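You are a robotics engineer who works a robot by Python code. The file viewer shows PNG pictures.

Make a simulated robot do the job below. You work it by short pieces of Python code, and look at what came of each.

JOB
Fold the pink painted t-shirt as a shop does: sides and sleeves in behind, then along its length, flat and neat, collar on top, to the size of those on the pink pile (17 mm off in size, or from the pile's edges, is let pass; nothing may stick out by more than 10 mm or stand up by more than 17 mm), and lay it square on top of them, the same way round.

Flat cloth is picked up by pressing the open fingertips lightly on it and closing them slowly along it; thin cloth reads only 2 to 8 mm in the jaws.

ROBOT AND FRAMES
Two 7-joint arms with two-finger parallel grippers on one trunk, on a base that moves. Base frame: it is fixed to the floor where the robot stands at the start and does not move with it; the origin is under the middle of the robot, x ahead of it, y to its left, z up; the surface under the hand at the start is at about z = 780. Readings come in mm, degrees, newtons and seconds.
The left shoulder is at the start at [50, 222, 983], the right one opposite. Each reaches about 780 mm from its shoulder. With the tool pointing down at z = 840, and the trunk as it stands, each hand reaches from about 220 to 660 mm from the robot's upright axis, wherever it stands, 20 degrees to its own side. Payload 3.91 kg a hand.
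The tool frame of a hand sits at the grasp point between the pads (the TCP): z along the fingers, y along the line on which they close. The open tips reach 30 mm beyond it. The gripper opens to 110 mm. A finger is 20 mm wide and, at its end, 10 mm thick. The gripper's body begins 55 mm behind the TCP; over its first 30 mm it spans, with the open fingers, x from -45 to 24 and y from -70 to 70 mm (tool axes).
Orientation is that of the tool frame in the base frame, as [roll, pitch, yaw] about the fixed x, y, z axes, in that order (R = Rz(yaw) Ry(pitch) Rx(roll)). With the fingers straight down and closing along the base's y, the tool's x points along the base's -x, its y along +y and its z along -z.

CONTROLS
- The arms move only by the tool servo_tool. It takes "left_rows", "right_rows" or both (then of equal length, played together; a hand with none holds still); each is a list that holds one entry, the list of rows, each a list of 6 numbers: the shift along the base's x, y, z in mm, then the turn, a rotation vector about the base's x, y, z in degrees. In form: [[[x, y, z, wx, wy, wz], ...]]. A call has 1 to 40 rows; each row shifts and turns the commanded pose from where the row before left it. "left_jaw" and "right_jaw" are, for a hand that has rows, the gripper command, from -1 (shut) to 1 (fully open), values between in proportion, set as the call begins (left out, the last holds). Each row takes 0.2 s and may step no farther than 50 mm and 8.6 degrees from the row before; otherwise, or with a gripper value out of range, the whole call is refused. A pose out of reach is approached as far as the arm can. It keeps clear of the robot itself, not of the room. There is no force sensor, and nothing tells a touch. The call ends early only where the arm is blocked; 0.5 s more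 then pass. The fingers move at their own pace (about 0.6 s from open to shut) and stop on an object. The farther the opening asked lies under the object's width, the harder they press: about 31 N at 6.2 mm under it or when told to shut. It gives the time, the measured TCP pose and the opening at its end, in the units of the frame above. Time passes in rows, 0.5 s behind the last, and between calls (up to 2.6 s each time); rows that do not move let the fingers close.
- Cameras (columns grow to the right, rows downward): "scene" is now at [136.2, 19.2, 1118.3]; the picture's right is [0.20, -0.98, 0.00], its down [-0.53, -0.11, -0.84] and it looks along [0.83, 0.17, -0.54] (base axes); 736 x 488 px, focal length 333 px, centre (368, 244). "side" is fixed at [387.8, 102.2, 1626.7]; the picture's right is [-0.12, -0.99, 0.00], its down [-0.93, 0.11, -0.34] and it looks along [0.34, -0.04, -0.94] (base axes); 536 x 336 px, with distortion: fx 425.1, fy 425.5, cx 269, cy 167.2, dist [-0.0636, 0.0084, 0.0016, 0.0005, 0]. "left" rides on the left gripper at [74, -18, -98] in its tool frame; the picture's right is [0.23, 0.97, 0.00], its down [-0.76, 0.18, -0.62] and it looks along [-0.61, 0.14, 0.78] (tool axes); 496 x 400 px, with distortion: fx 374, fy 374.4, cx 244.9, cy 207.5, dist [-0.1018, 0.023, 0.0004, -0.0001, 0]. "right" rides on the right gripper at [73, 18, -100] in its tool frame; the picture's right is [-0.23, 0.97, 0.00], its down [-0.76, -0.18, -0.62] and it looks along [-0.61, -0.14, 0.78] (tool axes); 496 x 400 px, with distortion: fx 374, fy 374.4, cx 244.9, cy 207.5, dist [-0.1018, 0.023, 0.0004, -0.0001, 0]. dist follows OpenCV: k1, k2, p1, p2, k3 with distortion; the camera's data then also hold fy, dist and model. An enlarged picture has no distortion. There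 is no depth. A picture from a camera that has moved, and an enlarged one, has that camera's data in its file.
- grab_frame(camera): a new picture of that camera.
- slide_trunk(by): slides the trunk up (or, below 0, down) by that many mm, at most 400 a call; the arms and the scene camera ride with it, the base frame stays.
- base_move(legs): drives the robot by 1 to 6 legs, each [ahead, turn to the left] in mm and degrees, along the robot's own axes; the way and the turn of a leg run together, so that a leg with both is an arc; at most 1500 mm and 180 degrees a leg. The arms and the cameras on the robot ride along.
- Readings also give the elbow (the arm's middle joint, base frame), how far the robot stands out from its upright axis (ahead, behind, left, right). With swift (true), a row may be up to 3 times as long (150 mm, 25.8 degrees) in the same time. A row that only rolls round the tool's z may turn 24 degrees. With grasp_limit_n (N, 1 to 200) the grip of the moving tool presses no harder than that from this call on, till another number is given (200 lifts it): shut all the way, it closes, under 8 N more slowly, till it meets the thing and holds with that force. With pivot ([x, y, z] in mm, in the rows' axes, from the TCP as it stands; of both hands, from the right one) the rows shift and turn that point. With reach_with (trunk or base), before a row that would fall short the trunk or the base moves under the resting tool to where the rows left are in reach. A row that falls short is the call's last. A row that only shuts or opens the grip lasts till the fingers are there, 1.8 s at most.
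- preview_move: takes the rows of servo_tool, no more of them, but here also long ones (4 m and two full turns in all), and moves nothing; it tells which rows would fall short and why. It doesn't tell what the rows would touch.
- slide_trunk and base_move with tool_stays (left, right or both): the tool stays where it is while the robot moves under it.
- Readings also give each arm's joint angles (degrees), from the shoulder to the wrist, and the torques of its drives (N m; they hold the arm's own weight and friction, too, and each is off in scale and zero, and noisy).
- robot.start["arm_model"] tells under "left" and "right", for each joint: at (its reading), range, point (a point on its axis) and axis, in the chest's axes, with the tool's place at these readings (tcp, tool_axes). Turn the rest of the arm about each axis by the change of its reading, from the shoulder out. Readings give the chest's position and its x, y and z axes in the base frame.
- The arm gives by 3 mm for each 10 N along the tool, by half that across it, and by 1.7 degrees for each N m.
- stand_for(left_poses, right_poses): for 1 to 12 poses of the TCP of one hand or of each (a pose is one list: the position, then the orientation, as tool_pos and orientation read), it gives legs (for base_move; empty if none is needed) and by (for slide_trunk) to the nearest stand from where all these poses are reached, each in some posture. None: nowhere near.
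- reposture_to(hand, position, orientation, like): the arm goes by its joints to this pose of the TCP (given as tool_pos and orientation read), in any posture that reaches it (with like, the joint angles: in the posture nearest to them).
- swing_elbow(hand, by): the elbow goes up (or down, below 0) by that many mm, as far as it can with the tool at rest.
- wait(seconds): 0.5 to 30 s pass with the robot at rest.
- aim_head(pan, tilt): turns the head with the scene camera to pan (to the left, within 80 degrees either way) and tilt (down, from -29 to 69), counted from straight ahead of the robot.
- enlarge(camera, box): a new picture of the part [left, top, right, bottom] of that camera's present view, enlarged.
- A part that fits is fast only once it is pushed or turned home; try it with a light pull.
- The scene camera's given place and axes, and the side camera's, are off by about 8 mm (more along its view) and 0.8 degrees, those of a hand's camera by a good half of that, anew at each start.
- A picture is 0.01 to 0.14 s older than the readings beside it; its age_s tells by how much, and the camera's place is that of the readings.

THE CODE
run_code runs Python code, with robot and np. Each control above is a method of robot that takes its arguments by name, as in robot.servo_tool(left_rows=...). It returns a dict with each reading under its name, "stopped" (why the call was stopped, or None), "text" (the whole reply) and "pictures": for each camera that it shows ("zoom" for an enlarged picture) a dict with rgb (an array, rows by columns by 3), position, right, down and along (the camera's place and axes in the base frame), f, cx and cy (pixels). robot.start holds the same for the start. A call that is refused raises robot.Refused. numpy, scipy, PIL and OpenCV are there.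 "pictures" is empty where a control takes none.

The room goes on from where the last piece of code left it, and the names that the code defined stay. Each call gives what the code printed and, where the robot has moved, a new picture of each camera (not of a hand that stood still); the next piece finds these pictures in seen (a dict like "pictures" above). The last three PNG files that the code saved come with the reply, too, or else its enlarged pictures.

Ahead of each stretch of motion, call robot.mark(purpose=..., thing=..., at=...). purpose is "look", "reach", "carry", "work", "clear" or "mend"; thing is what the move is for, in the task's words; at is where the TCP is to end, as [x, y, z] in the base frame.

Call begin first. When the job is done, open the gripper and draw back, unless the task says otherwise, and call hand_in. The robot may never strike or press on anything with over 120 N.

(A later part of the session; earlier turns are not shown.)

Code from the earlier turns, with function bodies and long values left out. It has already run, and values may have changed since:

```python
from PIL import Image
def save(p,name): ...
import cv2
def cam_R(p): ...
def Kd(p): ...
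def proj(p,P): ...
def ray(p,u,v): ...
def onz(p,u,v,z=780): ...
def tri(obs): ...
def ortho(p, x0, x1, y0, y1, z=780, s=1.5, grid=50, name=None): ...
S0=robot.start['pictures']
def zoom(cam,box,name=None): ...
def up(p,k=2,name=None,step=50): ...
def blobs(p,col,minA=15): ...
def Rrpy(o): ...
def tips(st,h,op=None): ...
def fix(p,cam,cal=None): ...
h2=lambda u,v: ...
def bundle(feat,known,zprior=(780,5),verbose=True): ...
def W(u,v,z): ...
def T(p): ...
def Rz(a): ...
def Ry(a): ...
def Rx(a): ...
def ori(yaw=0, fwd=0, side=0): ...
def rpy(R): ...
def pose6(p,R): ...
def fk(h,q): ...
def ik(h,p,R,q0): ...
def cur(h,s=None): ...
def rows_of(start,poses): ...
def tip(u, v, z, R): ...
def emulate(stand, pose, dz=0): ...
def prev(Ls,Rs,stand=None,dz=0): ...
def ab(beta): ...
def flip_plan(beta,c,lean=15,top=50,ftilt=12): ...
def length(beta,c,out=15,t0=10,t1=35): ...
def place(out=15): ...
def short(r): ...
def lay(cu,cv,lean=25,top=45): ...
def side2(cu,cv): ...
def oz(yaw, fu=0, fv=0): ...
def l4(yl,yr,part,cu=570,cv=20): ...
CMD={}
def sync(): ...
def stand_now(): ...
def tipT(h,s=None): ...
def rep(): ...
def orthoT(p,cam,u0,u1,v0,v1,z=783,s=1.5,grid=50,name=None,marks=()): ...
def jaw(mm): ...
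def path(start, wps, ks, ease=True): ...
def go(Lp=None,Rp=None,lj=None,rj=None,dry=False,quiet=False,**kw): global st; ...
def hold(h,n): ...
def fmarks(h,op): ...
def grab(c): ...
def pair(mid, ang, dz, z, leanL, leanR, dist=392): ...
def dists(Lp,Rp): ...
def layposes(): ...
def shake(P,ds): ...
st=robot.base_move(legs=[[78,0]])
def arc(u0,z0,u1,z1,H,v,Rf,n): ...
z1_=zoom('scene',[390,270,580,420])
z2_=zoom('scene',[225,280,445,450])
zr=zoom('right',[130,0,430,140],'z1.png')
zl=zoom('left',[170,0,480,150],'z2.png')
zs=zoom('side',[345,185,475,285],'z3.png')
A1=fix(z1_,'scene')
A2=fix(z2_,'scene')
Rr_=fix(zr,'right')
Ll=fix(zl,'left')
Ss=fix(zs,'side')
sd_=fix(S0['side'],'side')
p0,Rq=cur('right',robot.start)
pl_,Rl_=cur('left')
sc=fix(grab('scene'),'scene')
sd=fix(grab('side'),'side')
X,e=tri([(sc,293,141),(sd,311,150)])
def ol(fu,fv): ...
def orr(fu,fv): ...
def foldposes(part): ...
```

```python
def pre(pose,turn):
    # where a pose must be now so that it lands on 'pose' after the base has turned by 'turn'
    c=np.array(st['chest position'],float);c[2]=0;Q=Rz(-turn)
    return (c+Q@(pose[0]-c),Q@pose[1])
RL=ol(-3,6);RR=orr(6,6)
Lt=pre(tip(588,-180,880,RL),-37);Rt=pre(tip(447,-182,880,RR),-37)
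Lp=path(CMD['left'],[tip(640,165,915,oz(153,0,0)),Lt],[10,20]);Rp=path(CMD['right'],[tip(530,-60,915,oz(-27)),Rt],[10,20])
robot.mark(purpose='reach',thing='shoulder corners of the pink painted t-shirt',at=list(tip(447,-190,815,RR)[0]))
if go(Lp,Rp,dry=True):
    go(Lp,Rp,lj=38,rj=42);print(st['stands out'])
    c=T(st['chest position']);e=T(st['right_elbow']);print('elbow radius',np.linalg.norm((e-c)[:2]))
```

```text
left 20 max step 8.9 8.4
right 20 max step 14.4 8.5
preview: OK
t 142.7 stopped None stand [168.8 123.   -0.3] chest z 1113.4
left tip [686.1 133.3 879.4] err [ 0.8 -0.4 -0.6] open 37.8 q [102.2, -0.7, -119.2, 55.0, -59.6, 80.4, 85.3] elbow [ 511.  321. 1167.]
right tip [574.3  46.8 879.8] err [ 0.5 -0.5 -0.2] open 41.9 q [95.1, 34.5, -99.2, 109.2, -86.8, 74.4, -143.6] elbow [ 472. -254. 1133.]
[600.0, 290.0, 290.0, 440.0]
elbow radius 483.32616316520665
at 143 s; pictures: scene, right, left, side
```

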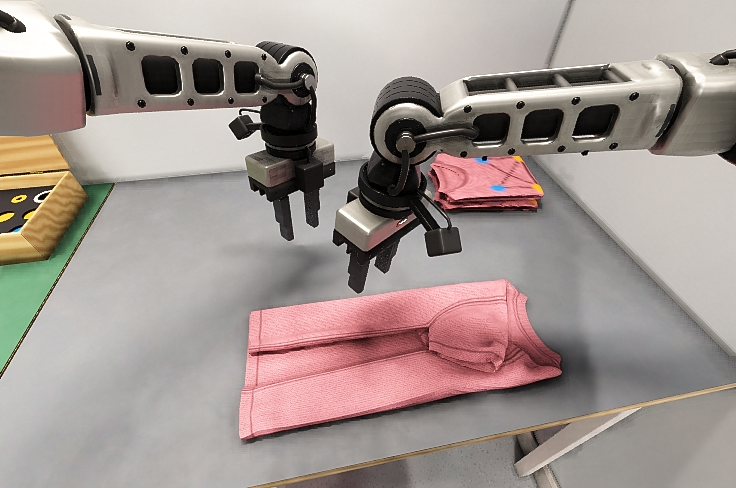

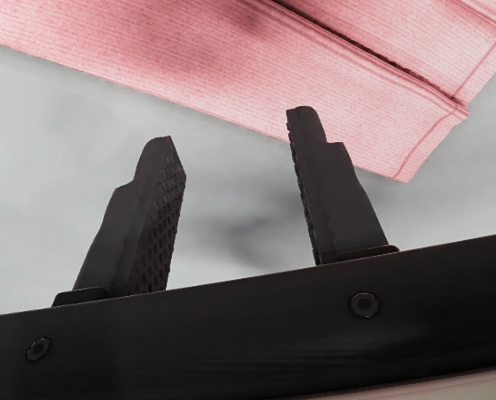

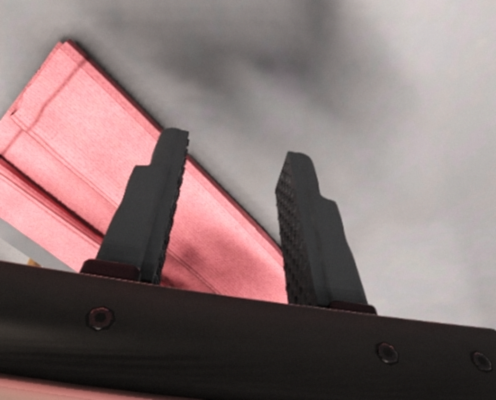

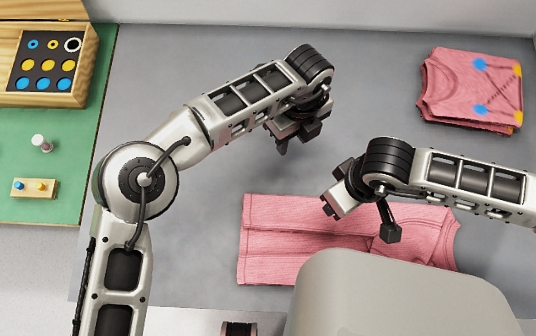

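```python
st=robot.base_move(legs=[[0,-37]]);sync()
Lp=path(CMD['left'],[tip(588,-187,817,RL)],[6]);Rp=path(CMD['right'],[tip(447,-190,817,RR)],[6])
go(Lp,Rp);print(st['stands out'])
a=orthoT(grab('left'),'left',530,650,-250,-130,z=788,s=4,grid=20,marks=fmarks('left',38))
b=orthoT(grab('right'),'right',390,510,-250,-130,z=788,s=4,grid=20,marks=fmarks('right',42))
Image.fromarray(np.vstack([a,b])).save('o2.png')
```

```text
t 146.8 stopped None stand [168.4 125.1 -37.6] chest z 1113.4
left tip [ 588.  -186.9  816.6] err [ 0.1  0.2 -0.4] open 37.8 q [94.7, -3.2, -121.4, 50.0, -62.2, 75.8, 84.1] elbow [ 557.   61. 1127.]
right tip [ 446.9 -189.8  816.5] err [-0.   0.2 -0.5] open 41.9 q [88.2, 33.8, -103.0, 106.4, -94.0, 68.7, -144.6] elbow [ 185. -360. 1101.]
[610.0, 290.0, 290.0, 440.0]
at 147 s; pictures: scene, right, left, side, o2.png
```

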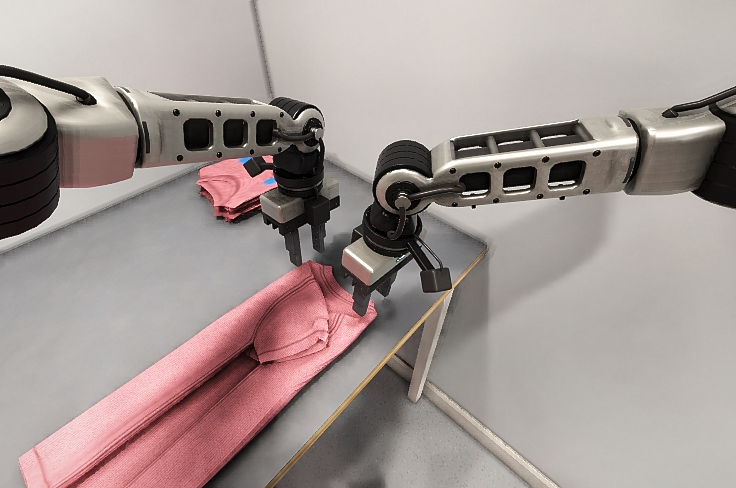

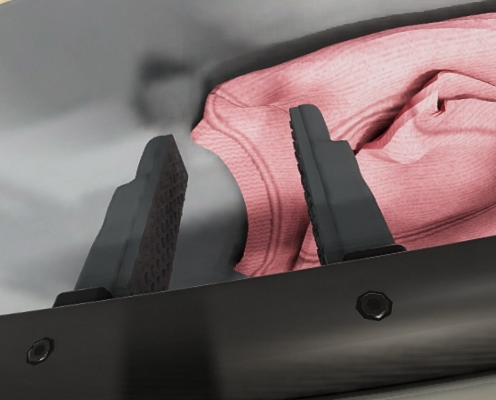

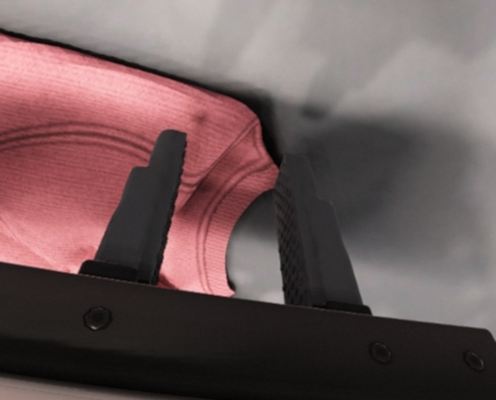

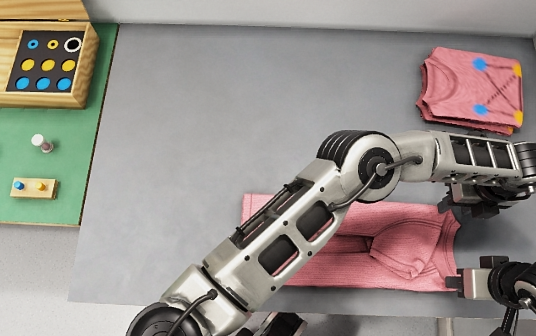

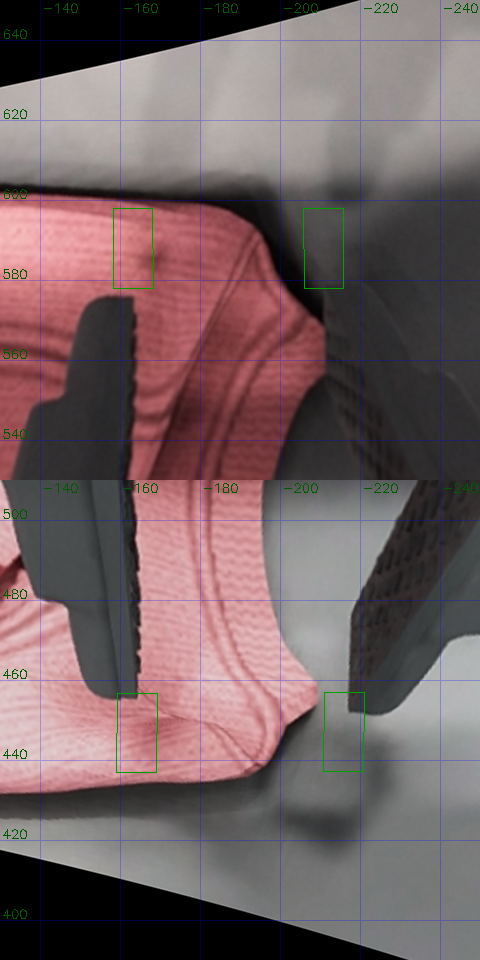

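```python
Lp=path(CMD['left'],[tip(588,-187,781,RL)],[6]);Rp=path(CMD['right'],[tip(445,-190.5,781.3,RR)],[6])
robot.mark(purpose='reach',thing='shoulder corners of the pink painted t-shirt',at=list(Rp[-1][0]))
go(Lp,Rp)
Lp=path(CMD['left'],[tip(588,-171.5,782.5,RL)],[11],ease=False);Rp=path(CMD['right'],[tip(445,-173,783,RR)],[11],ease=False)
go(Lp,Rp,lj=0,rj=0,grasp_limit_n=7.9)
```

```text
t 148.2 stopped None stand [168.4 125.1 -37.6] chest z 1113.7
left tip [ 587.6 -187.6  783.7] err [-0.4 -0.5  2.7] open 37.5 q [90.4, -4.7, -122.4, 46.4, -63.6, 73.5, 83.0] elbow [ 552.   55. 1105.]
right tip [ 444.8 -190.4  783.7] err [-0.2  0.3  2.4] open 41.9 q [84.6, 33.2, -105.0, 104.6, -97.9, 65.7, -144.5] elbow [ 188. -358. 1084.]
t 151.0 stopped None stand [168.4 125.1 -37.6] chest z 1113.5
left tip [ 586.9 -172.1  784.3] err [-1.1 -0.5  1.8] open 4.0 q [92.3, -1.1, -122.9, 53.8, -64.3, 71.7, 85.6] elbow [ 565.   69. 1115.]
right tip [ 444.9 -172.4  784.8] err [-0.   0.5  1.8] open 4.0 q [84.4, 31.5, -104.8, 106.0, -98.6, 65.9, -141.5] elbow [ 195. -354. 1083.]
at 151 s; pictures: scene, right, left, side
```

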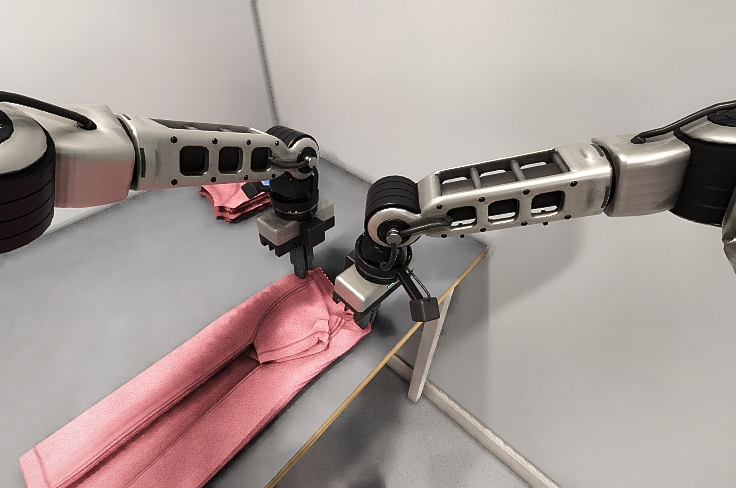

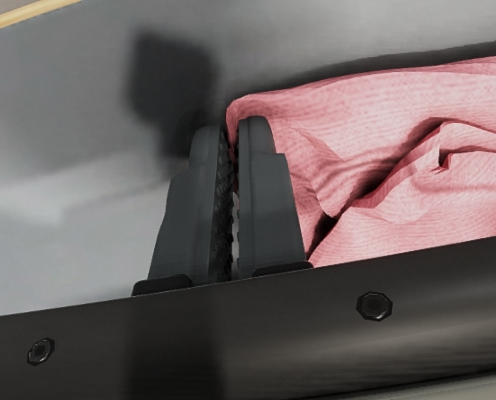

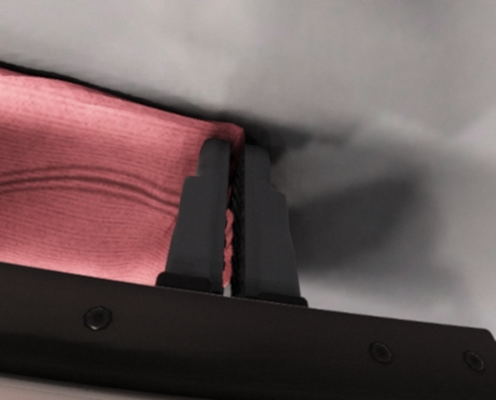

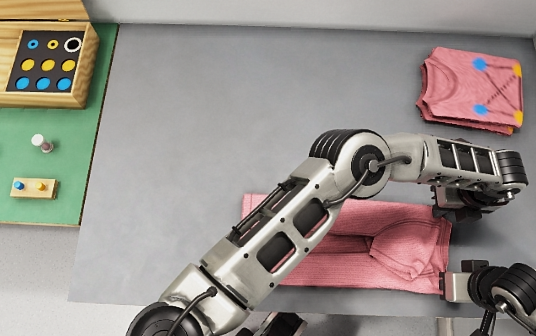

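```python
W_=[(-160,812,4),(-105,878,0),(-35,942,-5)];ks=[4,10,17]
Lp=path(CMD['left'],[tip(589,v,z,ol(-3,f)) for v,z,f in W_],ks);Rp=path(CMD['right'],[tip(445,v-1,z,orr(6,f)) for v,z,f in W_],ks)
robot.mark(purpose='work',thing='collar half of the pink painted t-shirt (fold along its length)',at=list(Rp[-1][0]))
go(Lp,Rp,lj=0,rj=0,grasp_limit_n=22)
def second(lu=590,ru=446):
    W_=[(22,972,-10),(110,902,-17),(170,842,-21),(194,812,-22)]
    return [tip(lu,v,z,ol(-3,f)) for v,z,f in W_],[tip(ru,v,z,orr(6,f)) for v,z,f in W_]
Lq,Rq=second()
for s in [(105,174,-15),(97,180,-18),(89,186,-20),(89,186,-15),(110,170,-10)]:
    print(s,short(prev([CMD['left']]+Lq,[CMD['right']]+Rq,s)))
```

```text
t 154.9 stopped None stand [168.4 125.  -37.6] chest z 1113.5
left tip [588.2 -35.6 941.6] err [-0.8 -0.7 -0.3] open 3.7 q [121.9, 35.6, -121.8, 105.4, -64.8, 68.0, 95.7] elbow [ 614.  261. 1238.]
right tip [445.3 -35.5 942.9] err [0.3 0.7 0.9] open 3.1 q [104.6, 6.5, -92.6, 112.1, -84.4, 86.3, -112.4] elbow [ 292. -272. 1188.]
(105, 174, -15) OK
(97, 180, -18) OK
(89, 186, -20) OK
(89, 186, -15) OK
(110, 170, -10) OK
at 155 s; pictures: scene, right, left, side
```

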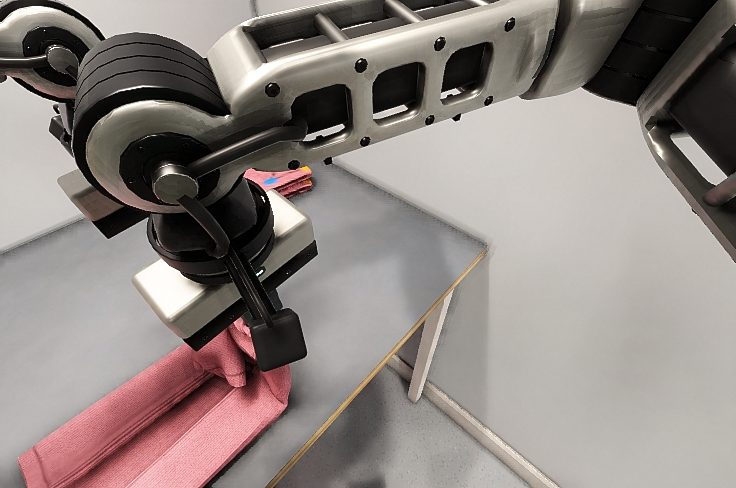

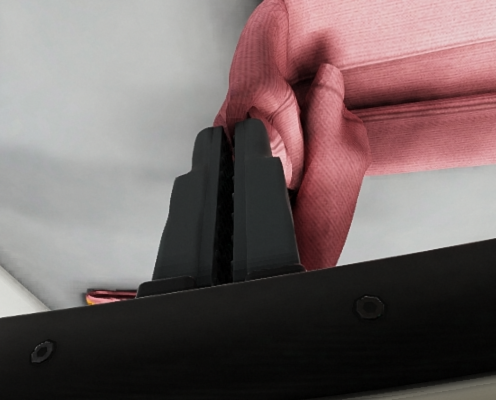

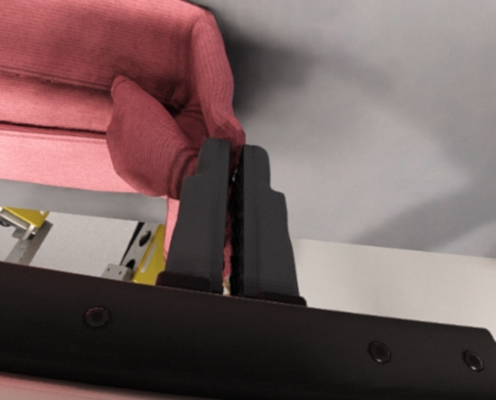

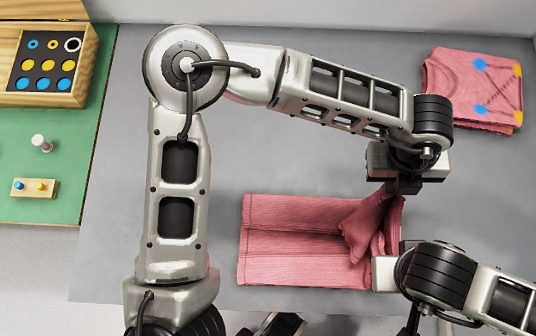

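```python
zs=zoom('side',[310,180,430,300],'z1.png');zr=zoom('right',[190,0,440,280],'z2.png');zl=zoom('left',[50,0,290,230],'z3.png')
```

```text
at 156 s; pictures: z1.png, z2.png, z3.png
```

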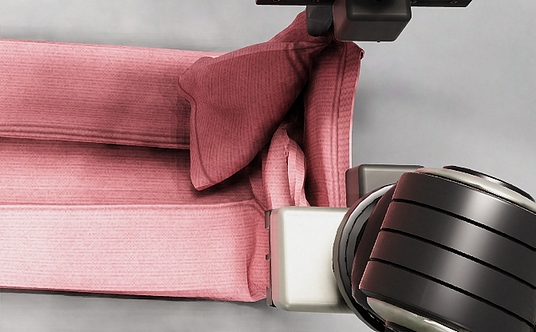

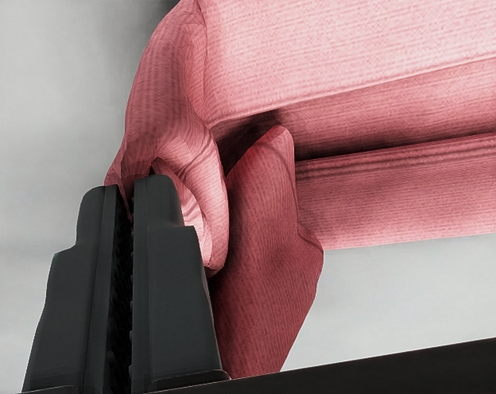

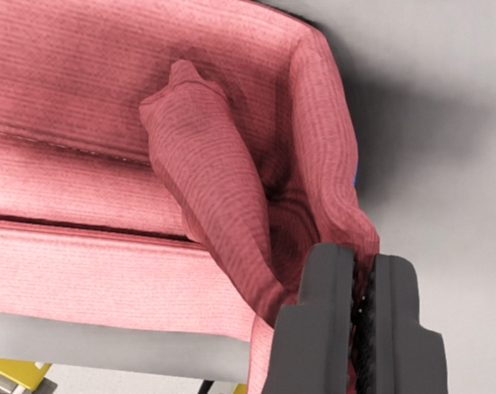

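```python
Ss=fix(zs,'side');Rr_=fix(zr,'right');Ll=fix(zl,'left')
for n,o in [('A',[(Ss,178,80),(Ll,140,103)]),('A2',[(Ss,178,80),(Rr_,322,250)]),('B',[(Ss,203,57),(Ll,182,62)]),('C',[(Ss,197,190),(Rr_,283,127)]),('C2',[(Ss,197,190),(Ll,187,237)]),('near sleeve top',[(Ss,288,125),(Rr_,215,275)])]:
    X,e=tri(o);print(n,T(X).round(1),np.round(e,1))
zoom('scene',[160,300,320,440],'z1.png');zoom('side',[325,185,405,275],'z2.png');
```

```text
A [575.7  38.2 831.3] [1. 1.]
A2 [577.7  38.6 824.8] [0.5 0.5]
B [593.1  22.  833.3] [0.3 0.3]
C [505.2  22.4 802.7] [0.3 0.3]
C2 [504.6  23.3 805.7] [0.2 0.2]
near sleeve top [536.8 -23.3 877. ] [1.4 1.4]
at 156 s; pictures: z1.png, z2.png
```

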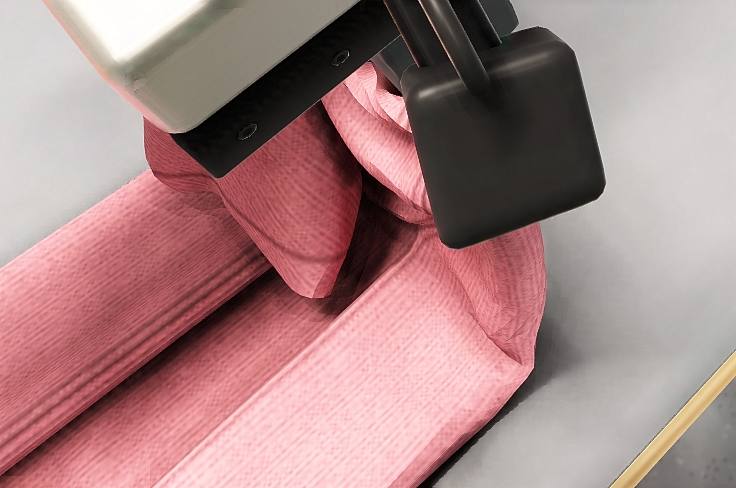

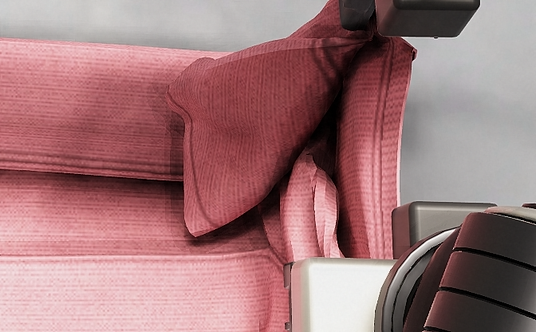

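```python
W_=[(-112,880,-2),(-160,822,2),(-174,792,8)];ks=[6,12,16]
Lp=path(CMD['left'],[tip(589,v,z,ol(-3,f)) for v,z,f in W_],ks);Rp=path(CMD['right'],[tip(445,v-1,z,orr(6,f)) for v,z,f in W_],ks)
robot.mark(purpose='mend',thing='collar half of the pink painted t-shirt (lay it back)',at=list(Rp[-1][0]))
go(Lp,Rp)
zoom('scene',[210,240,390,400],'z1.png');zoom('side',[340,180,480,300],'z2.png');
```

```text
t 160.0 stopped None stand [168.4 125.1 -37.6] chest z 1113.5
left tip [ 587.8 -174.   792.1] err [-1.1  0.   0.1] open 3.7 q [92.2, -2.9, -122.6, 50.2, -63.5, 75.2, 84.4] elbow [ 558.   62. 1114.]
right tip [ 444.8 -174.2  792.7] err [-0.1  0.9  0.8] open 3.1 q [84.9, 32.7, -103.8, 106.0, -96.0, 65.9, -143.4] elbow [ 190. -357. 1085.]
at 160 s; pictures: scene, right, left, side, z1.png, z2.png
```

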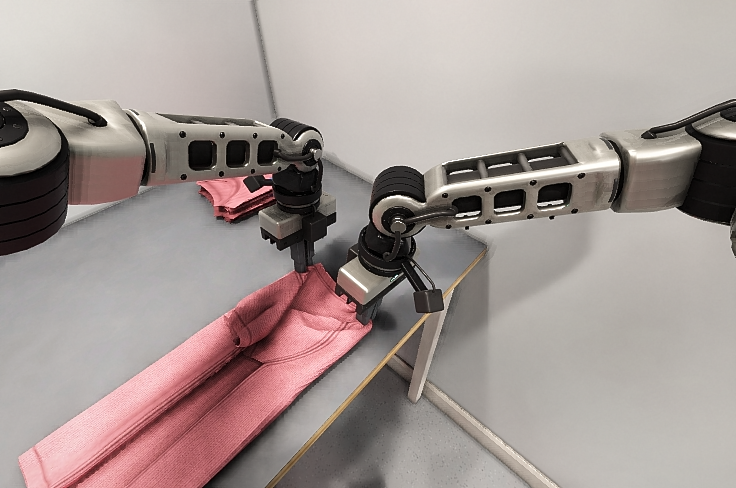

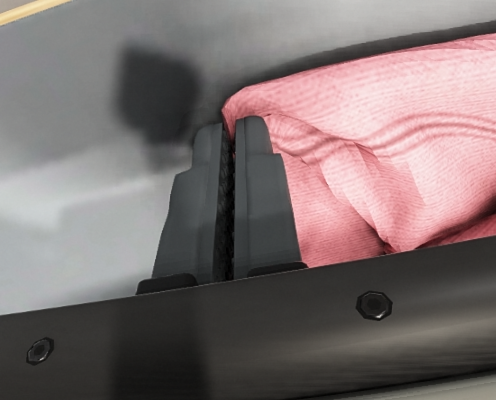

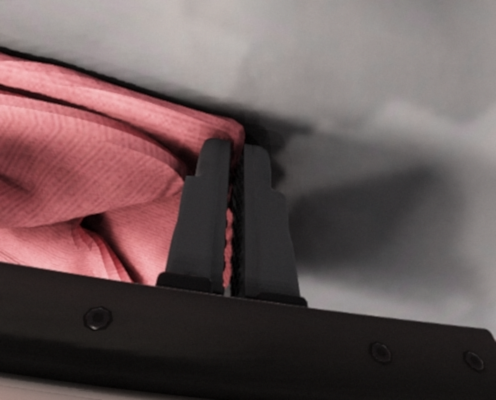

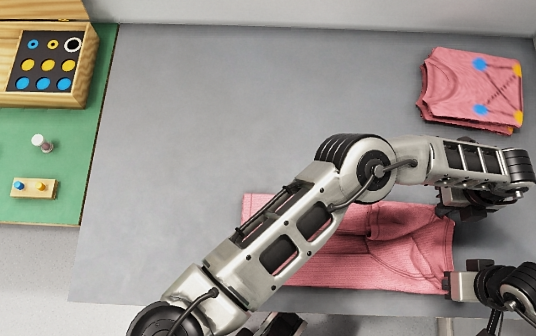

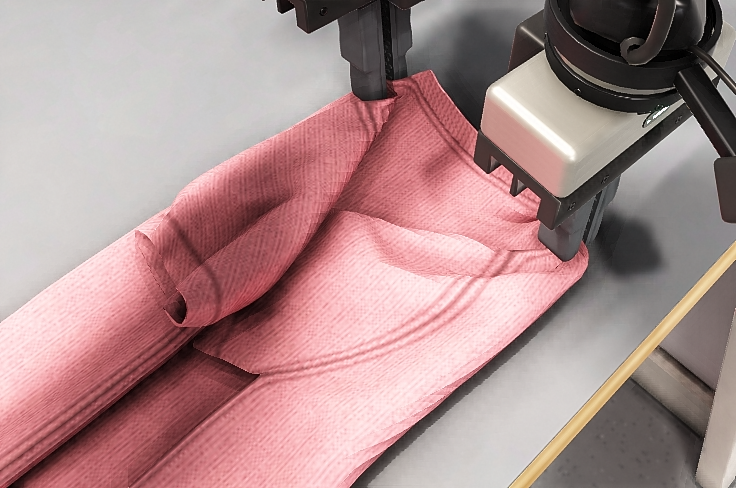

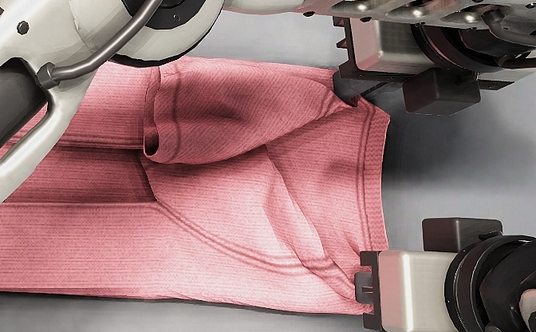

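```python
Lp=hold('left',2)+path(CMD['left'],[tip(589,-208,791,ol(-3,8)),tip(589,-222,835,ol(0,4)),tip(600,-170,900,ol(0,0))],[4,7,11])
Rp=hold('right',2)+path(CMD['right'],[tip(445,-210,791,orr(6,8)),tip(445,-220,835,orr(4,4)),tip(450,-185,900,orr(4,0))],[4,7,11])
robot.mark(purpose='clear',thing='shoulder corners of the pink painted t-shirt',at=list(Rp[-1][0]))
go(Lp,Rp,lj=30,rj=30);print(st['stands out'])
zc1=zoom('scene',[210,240,390,400],'z1.png');zs=zoom('side',[340,180,480,300],'z2.png');
```

```text
t 163.4 stopped None stand [168.4 125.  -37.6] chest z 1113.4
left tip [ 599.3 -170.6  899.4] err [-0.7 -0.7 -0.6] open 29.8 q [107.8, 6.7, -119.7, 67.9, -62.1, 73.0, 89.9] elbow [ 580.  107. 1195.]
right tip [ 450.2 -184.5  900.5] err [0.  0.5 0.5] open 30.1 q [98.9, 30.2, -99.1, 108.3, -86.8, 80.1, -140.0] elbow [ 201. -350. 1152.]
[590.0, 290.0, 310.0, 420.0]
at 163 s; pictures: scene, right, left, side, z1.png, z2.png
```

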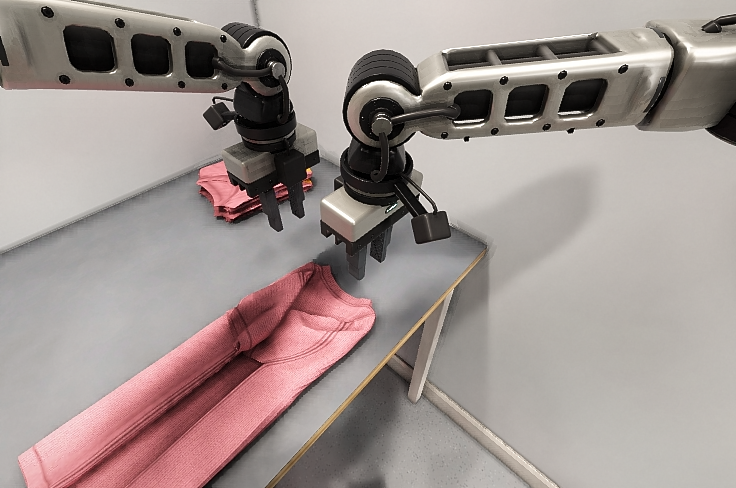

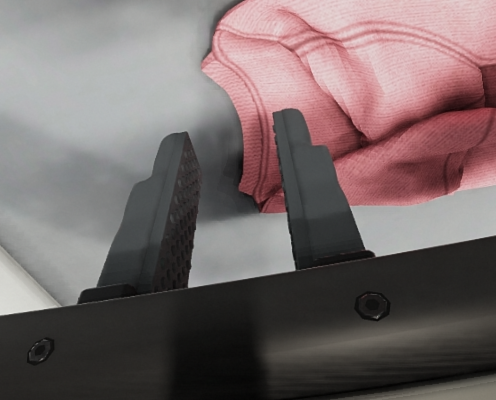

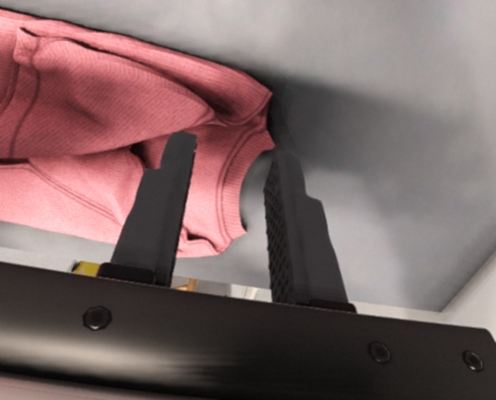

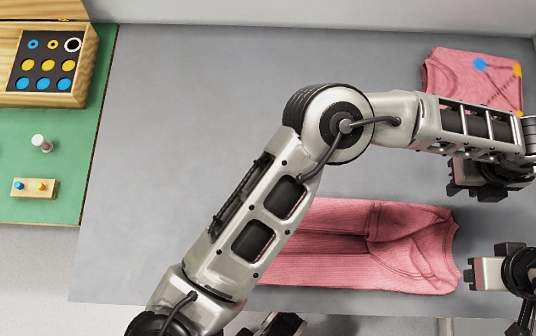

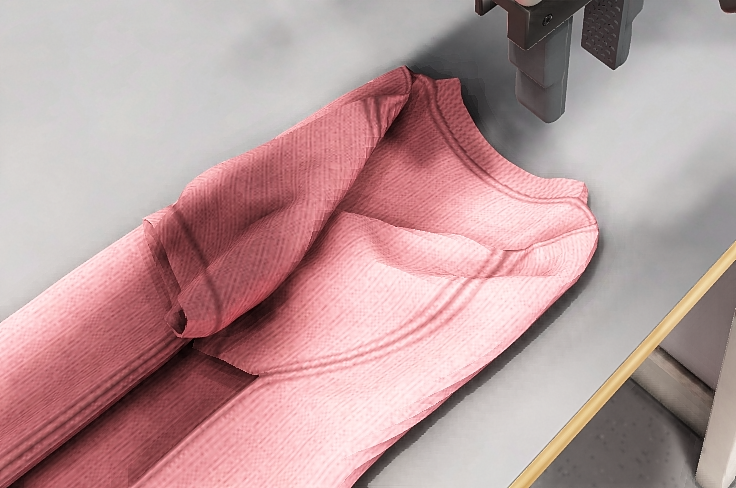

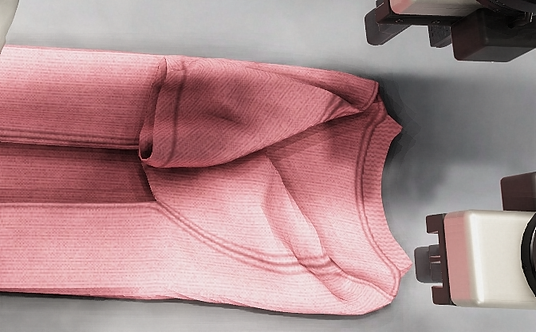

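```python
from scipy.ndimage import gaussian_filter,uniform_filter
import matplotlib; matplotlib.use('Agg'); import matplotlib.pyplot as plt
def pinkmask(im):
    im=im.astype(np.float32);r,g,b=im[...,0],im[...,1],im[...,2]
    return ((r-g)>0.09*r+6)&(r>70)
def sweep(views,u0,u1,v0,v1,z0=778,z1=840,dz=1.5,s=1.0,sig=5,hp=4):
    zs_=np.arange(z0,z1,dz);cost=[]
    for z in zs_:
        G=[];M=[]
        for p,c in views:
            im=orthoT(p,c,u0,u1,v0,v1,z=z,s=s,grid=0).astype(np.float32);m=pinkmask(im).astype(np.float32)
            m=cv2.erode(m,np.ones((3,3)))
            g=np.log(im[...,1]+10);g=gaussian_filter(g*m,0.7*s)/(gaussian_filter(m,0.7*s)+1e-3)
            g=(g-gaussian_filter(g*m,hp*s)/(gaussian_filter(m,hp*s)+1e-3))*m
            G.append(g);M.append(m)
        num=0;den=0
        for i in range(len(G)):
            for j in range(i):
                m=M[i]*M[j];f=lambda a:gaussian_filter(a*m,sig*s)
                w=f(1.0+0*m);num=num+w*f(G[i]*G[j])/np.sqrt((f(G[i]**2)+2e-5)*(f(G[j]**2)+2e-5));den=den+w
        cost.append(num/(den+0.5))
    cost=np.array(cost);k=cost.argmax(0)
    return zs_[k],cost.max(0)
def showh(views,u0,u1,v0,v1,name,thr=0.25,**kw):
    Z,C=sweep(views,u0,u1,v0,v1,**kw)
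    fig,ax=plt.subplots(1,2,figsize=(14,6.5))
    ex=[v1,v0,u0,u1];zz=np.nanmedian(np.where(C>thr,Z,np.nan))
    ax[0].imshow(orthoT(*views[0],u0,u1,v0,v1,z=zz,s=2,grid=0),extent=ex)
    i=ax[1].imshow(np.where(C>thr,Z,np.nan),extent=ex,cmap='turbo');plt.colorbar(i,fraction=0.04);plt.tight_layout();plt.savefig(name,dpi=90);plt.close()
    return Z,C
V=[(zs,'side'),(zc1,'scene'),(grab('left'),'left'),(grab('right'),'right')]
Z,C=showh(V,410,630,-230,20,'o1.png')
```

```text
Traceback (most recent call last):
  File "code76", line 3, in <module>
    import matplotlib; matplotlib.use('Agg'); import matplotlib.pyplot as plt
    ^^^^^^^^^^^^^^^^^
ModuleNotFoundError: No module named 'matplotlib'
at 163 s; pictures: none, as the robot has not moved
```

```python
from scipy.ndimage import gaussian_filter
def pinkmask(im):
    im=im.astype(np.float32);r,g,b=im[...,0],im[...,1],im[...,2]
    return ((r-g)>0.09*r+6)&(r>70)
def sweep(views,u0,u1,v0,v1,z0=778,z1=840,dz=1.5,s=1.0,sig=6,hp=4):
    zs_=np.arange(z0,z1,dz);cost=[]
    for z in zs_:
        G=[];M=[]
        for p,c in views:
            im=orthoT(p,c,u0,u1,v0,v1,z=z,s=s,grid=0).astype(np.float32);m=pinkmask(im).astype(np.float32)
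            m=cv2.erode(m,np.ones((3,3)))
            g=np.log(im[...,1]+10);g=gaussian_filter(g*m,0.7*s)/(gaussian_filter(m,0.7*s)+1e-3)
            g=(g-gaussian_filter(g*m,hp*s)/(gaussian_filter(m,hp*s)+1e-3))*m
            G.append(g);M.append(m)
        num=0;den=0
        for i in range(len(G)):
            for j in range(i):
                m=M[i]*M[j];f=lambda a:gaussian_filter(a*m,sig*s)
                w=f(1.0+0*m);num=num+w*f(G[i]*G[j])/np.sqrt((f(G[i]**2)+2e-5)*(f(G[j]**2)+2e-5));den=den+w
        cost.append(num/(den+0.5))
    cost=np.array(cost);k=cost.argmax(0)
    return zs_[k],cost.max(0)
def showh(views,u0,u1,v0,v1,name,thr=0.25,k=3,step=15,**kw):
    Z,C=sweep(views,u0,u1,v0,v1,**kw)
    zz=np.nanmedian(np.where(C>thr,Z,np.nan))
    im=orthoT(*views[0],u0,u1,v0,v1,z=zz,s=k,grid=50)
    for i in range(step//2,Z.shape[0],step):
        for j in range(step//2,Z.shape[1],step):
            c=C[max(i-4,0):i+5,max(j-4,0):j+5];z=Z[max(i-4,0):i+5,max(j-4,0):j+5]
            if c.max()>thr: cv2.putText(im,str(int(z.flat[c.argmax()]-780)),(j*k-9,i*k+5),0,0.5,(0,0,0) if c.max()>0.45 else (0,90,255),1,cv2.LINE_AA)
    Image.fromarray(im).save(name);return Z,C
V=[(zs,'side'),(zc1,'scene'),(grab('left'),'left'),(grab('right'),'right')]
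Z,C=showh(V,410,630,-230,20,'o1.png',k=4)
```

```text
at 163 s; pictures: o1.png
```

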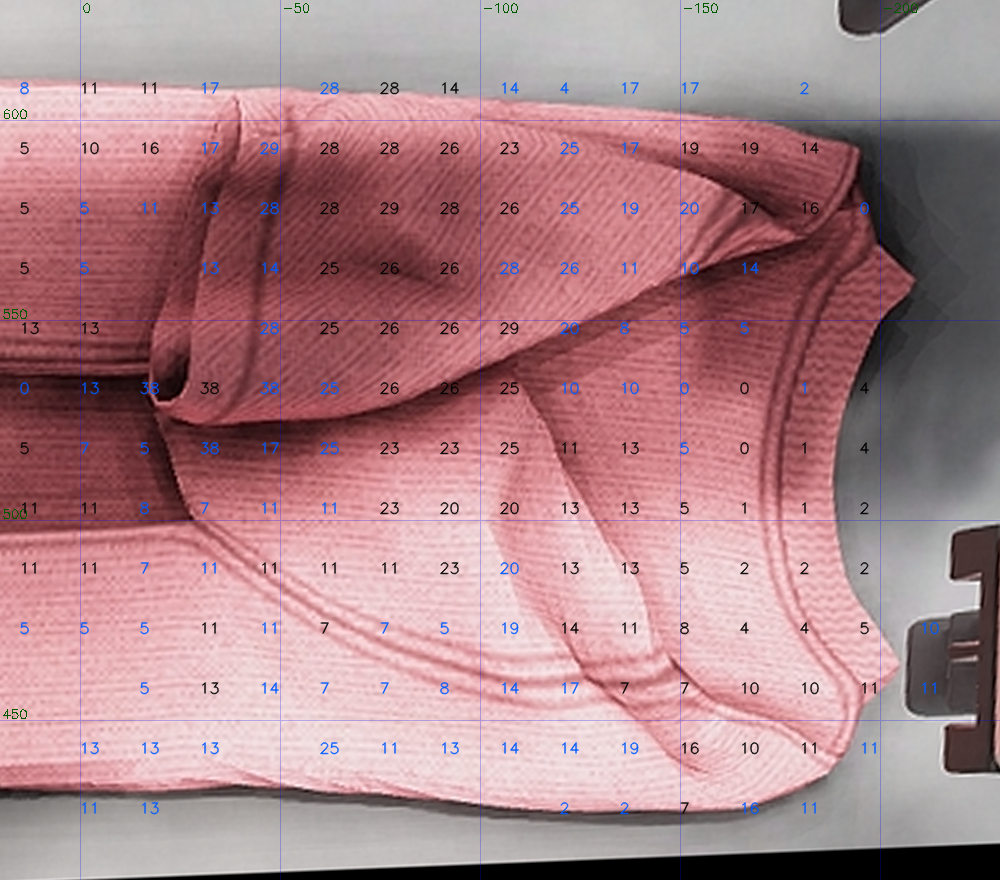

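```python
RP=oz(20,3,0)
def pats(h,P,R,zs,zup=812,n0=8):
    out=[];s=CMD[h]
    for i,((u,v),z) in enumerate(zip(P,zs)):
        seg=path(s,[tip(u,v,zup,R),tip(u,v,z,R)],[n0 if i==0 else 3,(n0 if i==0 else 3)+3],ease=False);seg+= [seg[-1]]*2
        seg+=path(seg[-1],[tip(u,v,zup-4,R)],[2],ease=False);out+=seg;s=seg[-1]
    return out
Rp=pats('right',[(480,-112),(507,-95)],RP,[782.5,782.5],n0=7)
Rp+=path(Rp[-1],[tip(470,-150,870,orr(4,0)),tip(450,-185,900,orr(4,0))],[4,7])
Lp=path(CMD['left'],[tip(640,-150,905,ol(0,0))],[5]);Lp+=[Lp[-1]]*(len(Rp)-5)
robot.mark(purpose='work',thing='near sleeve of the pink painted t-shirt (pat flat)',at=list(tip(507,-95,783,RP)[0]))
go(Lp,Rp,rj=14)
zc1=zoom('scene',[210,240,390,400],'z1.png');zs=zoom('side',[340,180,480,300]);
V=[(zs,'side'),(zc1,'scene'),(grab('left'),'left'),(grab('right'),'right')]
Z,C=showh(V,410,630,-230,20,'o1.png',k=4)
```

```text
t 170.1 stopped None stand [168.4 125.1 -37.6] chest z 1113.8
left tip [ 639.6 -150.4  904.6] err [-0.4 -0.5 -0.4] open 29.8 q [107.5, 10.9, -120.0, 65.8, -62.5, 74.6, 84.1] elbow [ 593.  125. 1193.]
right tip [ 449.6 -184.8  900.3] err [-0.5  0.3  0.3] open 14.3 q [98.3, 30.5, -98.5, 108.5, -87.4, 80.5, -139.9] elbow [ 200. -352. 1149.]
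at 170 s; pictures: scene, right, left, side, z1.png, o1.png
```

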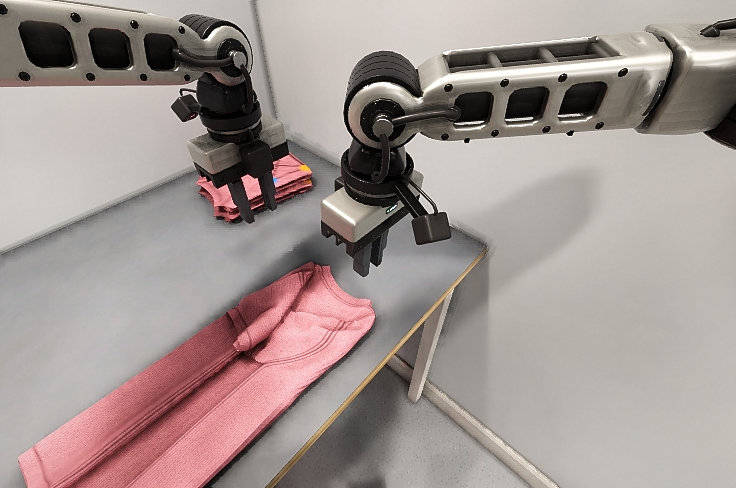

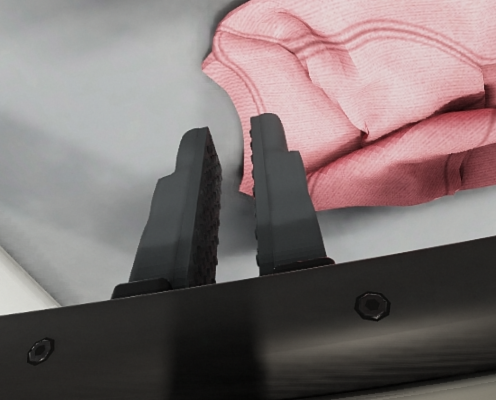

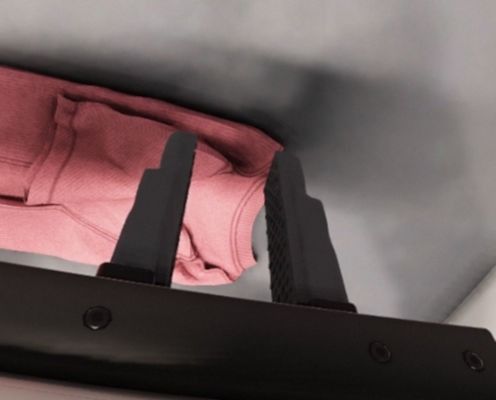

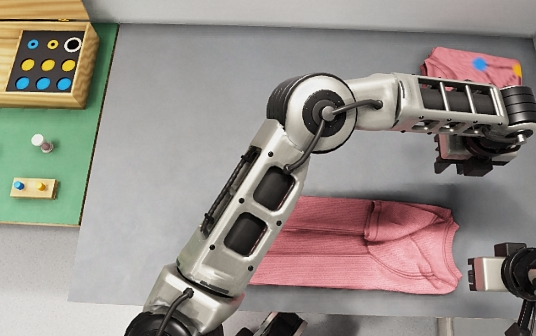

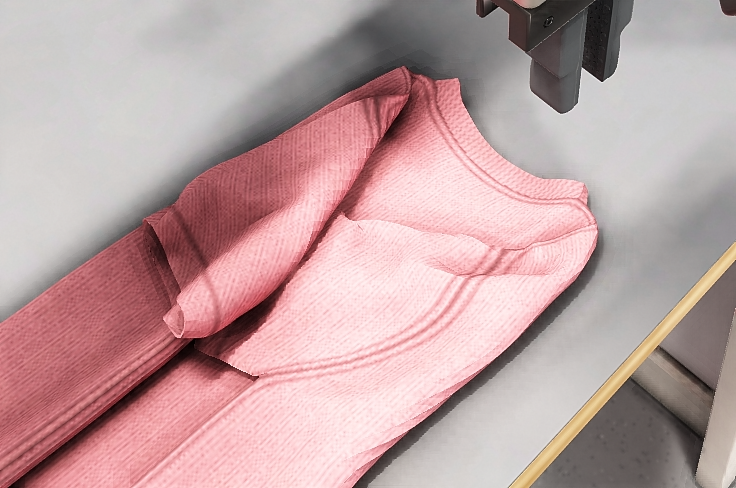

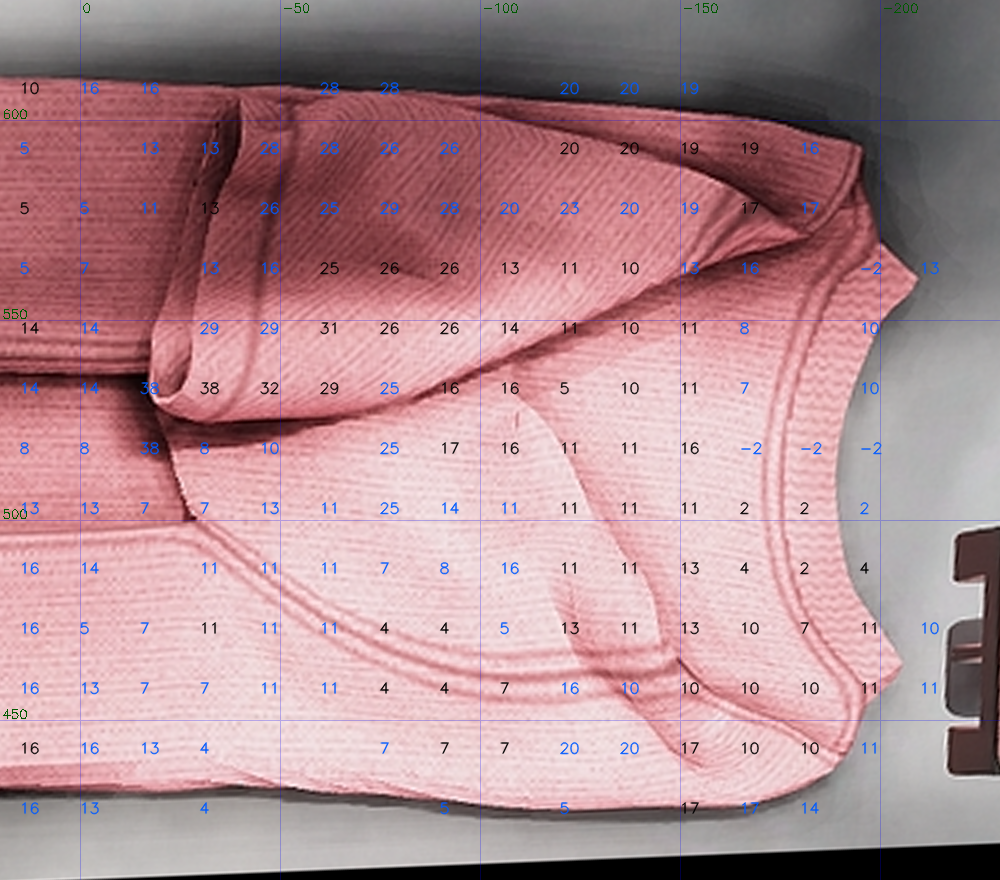

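```python
RR=ori(-90,0,9)
Lp=path(CMD['left'],[tip(690,20,915,ol(0,0)),tip(690,150,915,ol(0,0))],[7,14])
Rp=path(CMD['right'],[tip(520,-120,880,oz(-45,5,0)),tip(600,-50,835,RR)],[7,14])
robot.mark(purpose='mend',thing='far sleeve of the pink painted t-shirt',at=list(Rp[-1][0]))
if go(Lp,Rp,dry=True):
    go(Lp,Rp,rj=32)
    pr=grab('right');zoom('right',[100,0,400,230],'z1.png')
    orthoT(pr,'right',540,660,-110,10,z=805,s=4,grid=20,marks=fmarks('right',32),name='o1.png');
```

```text
left 14 max step 29.8 0.0
right 14 max step 19.7 8.4
preview: OK
t 173.4 stopped None stand [168.4 125.1 -37.6] chest z 1113.4
left tip [689.5 149.6 914.2] err [-0.6 -0.3 -0.8] open 29.8 q [122.1, 69.9, -124.2, 110.6, -81.4, 82.9, 74.6] elbow [ 593.  420. 1166.]
right tip [600.4 -49.6 835.7] err [0.6 0.3 0.8] open 32.2 q [89.7, -7.3, -101.8, 70.9, -92.1, 72.3, -48.3] elbow [ 339. -218. 1108.]
at 173 s; pictures: scene, right, left, side, z1.png, o1.png
```

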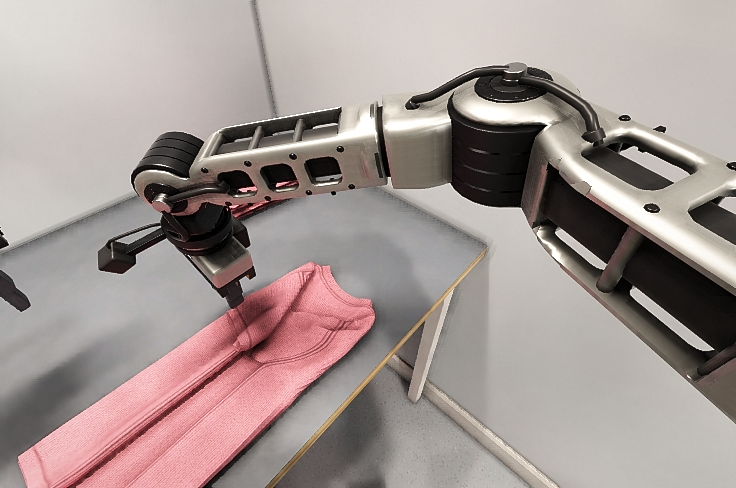

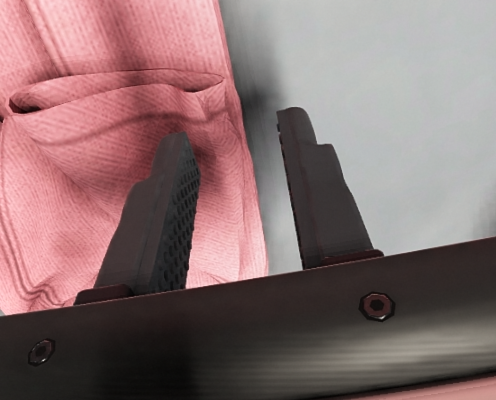

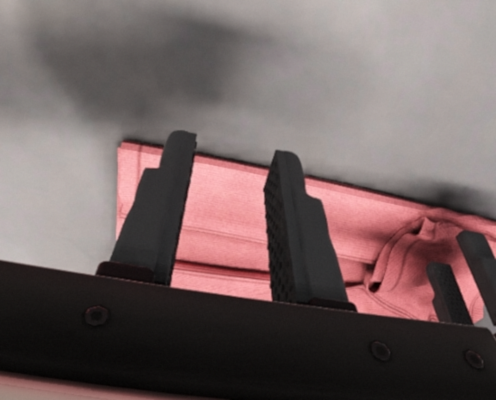

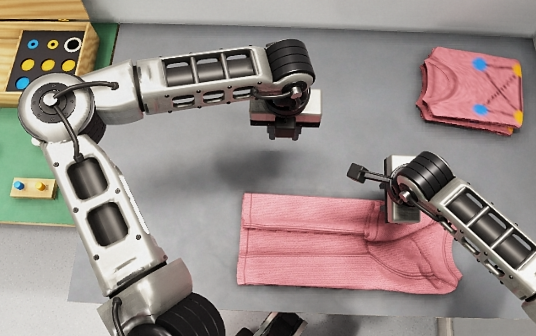

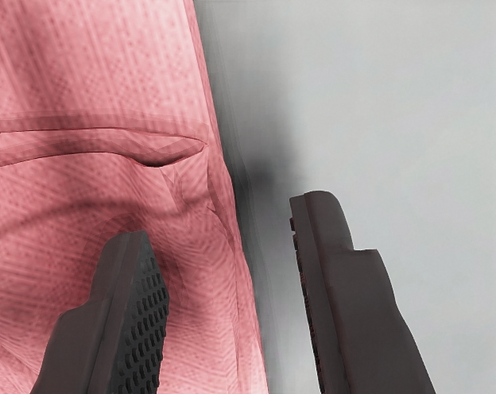

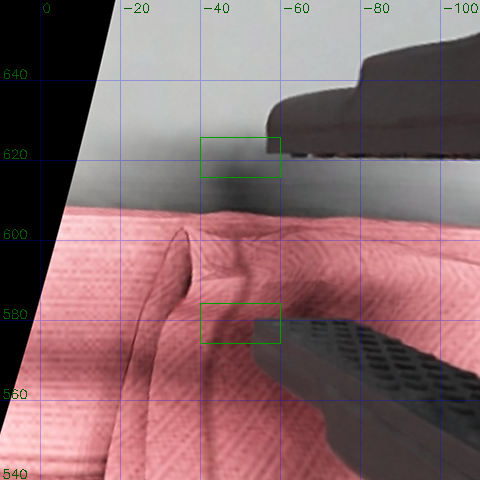

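```python
Rp=path(CMD['right'],[tip(595,-50,793,RR)],[6])
robot.mark(purpose='mend',thing='far sleeve of the pink painted t-shirt',at=list(Rp[-1][0]))
go(None,Rp);a=grab('right')['rgb']
Rp=path(CMD['right'],[tip(591,-50,792,RR)],[10],ease=False)
go(None,Rp,rj=0,grasp_limit_n=7.9)
Image.fromarray(np.hstack([a,grab('right')['rgb']]).astype(np.uint8)).save('o1.png')
```

```text
t 174.9 stopped None stand [168.4 125.1 -37.6] chest z 1113.5
left tip [689.5 149.5 914.2] err [-0.5 -0.5 -0.8] open 29.8 q [122.1, 69.8, -124.2, 110.6, -81.4, 82.9, 74.6] elbow [ 593.  420. 1167.]
right tip [594.9 -49.8 793.7] err [0.1 0.1 0.8] open 32.2 q [85.6, -7.4, -105.0, 70.5, -95.3, 68.4, -47.6] elbow [ 338. -217. 1086.]
t 178.9 stopped None stand [168.4 125.1 -37.6] chest z 1113.4
left tip [689.5 149.5 914.2] err [-0.5 -0.5 -0.8] open 29.8 q [122.1, 69.8, -124.2, 110.6, -81.4, 82.9, 74.6] elbow [ 593.  420. 1167.]
right tip [591.5 -49.7 793.1] err [0.7 0.2 1.2] open 3.4 q [85.7, -6.9, -105.2, 71.6, -95.6, 68.3, -46.7] elbow [ 337. -219. 1086.]
at 179 s; pictures: scene, right, side, o1.png
```

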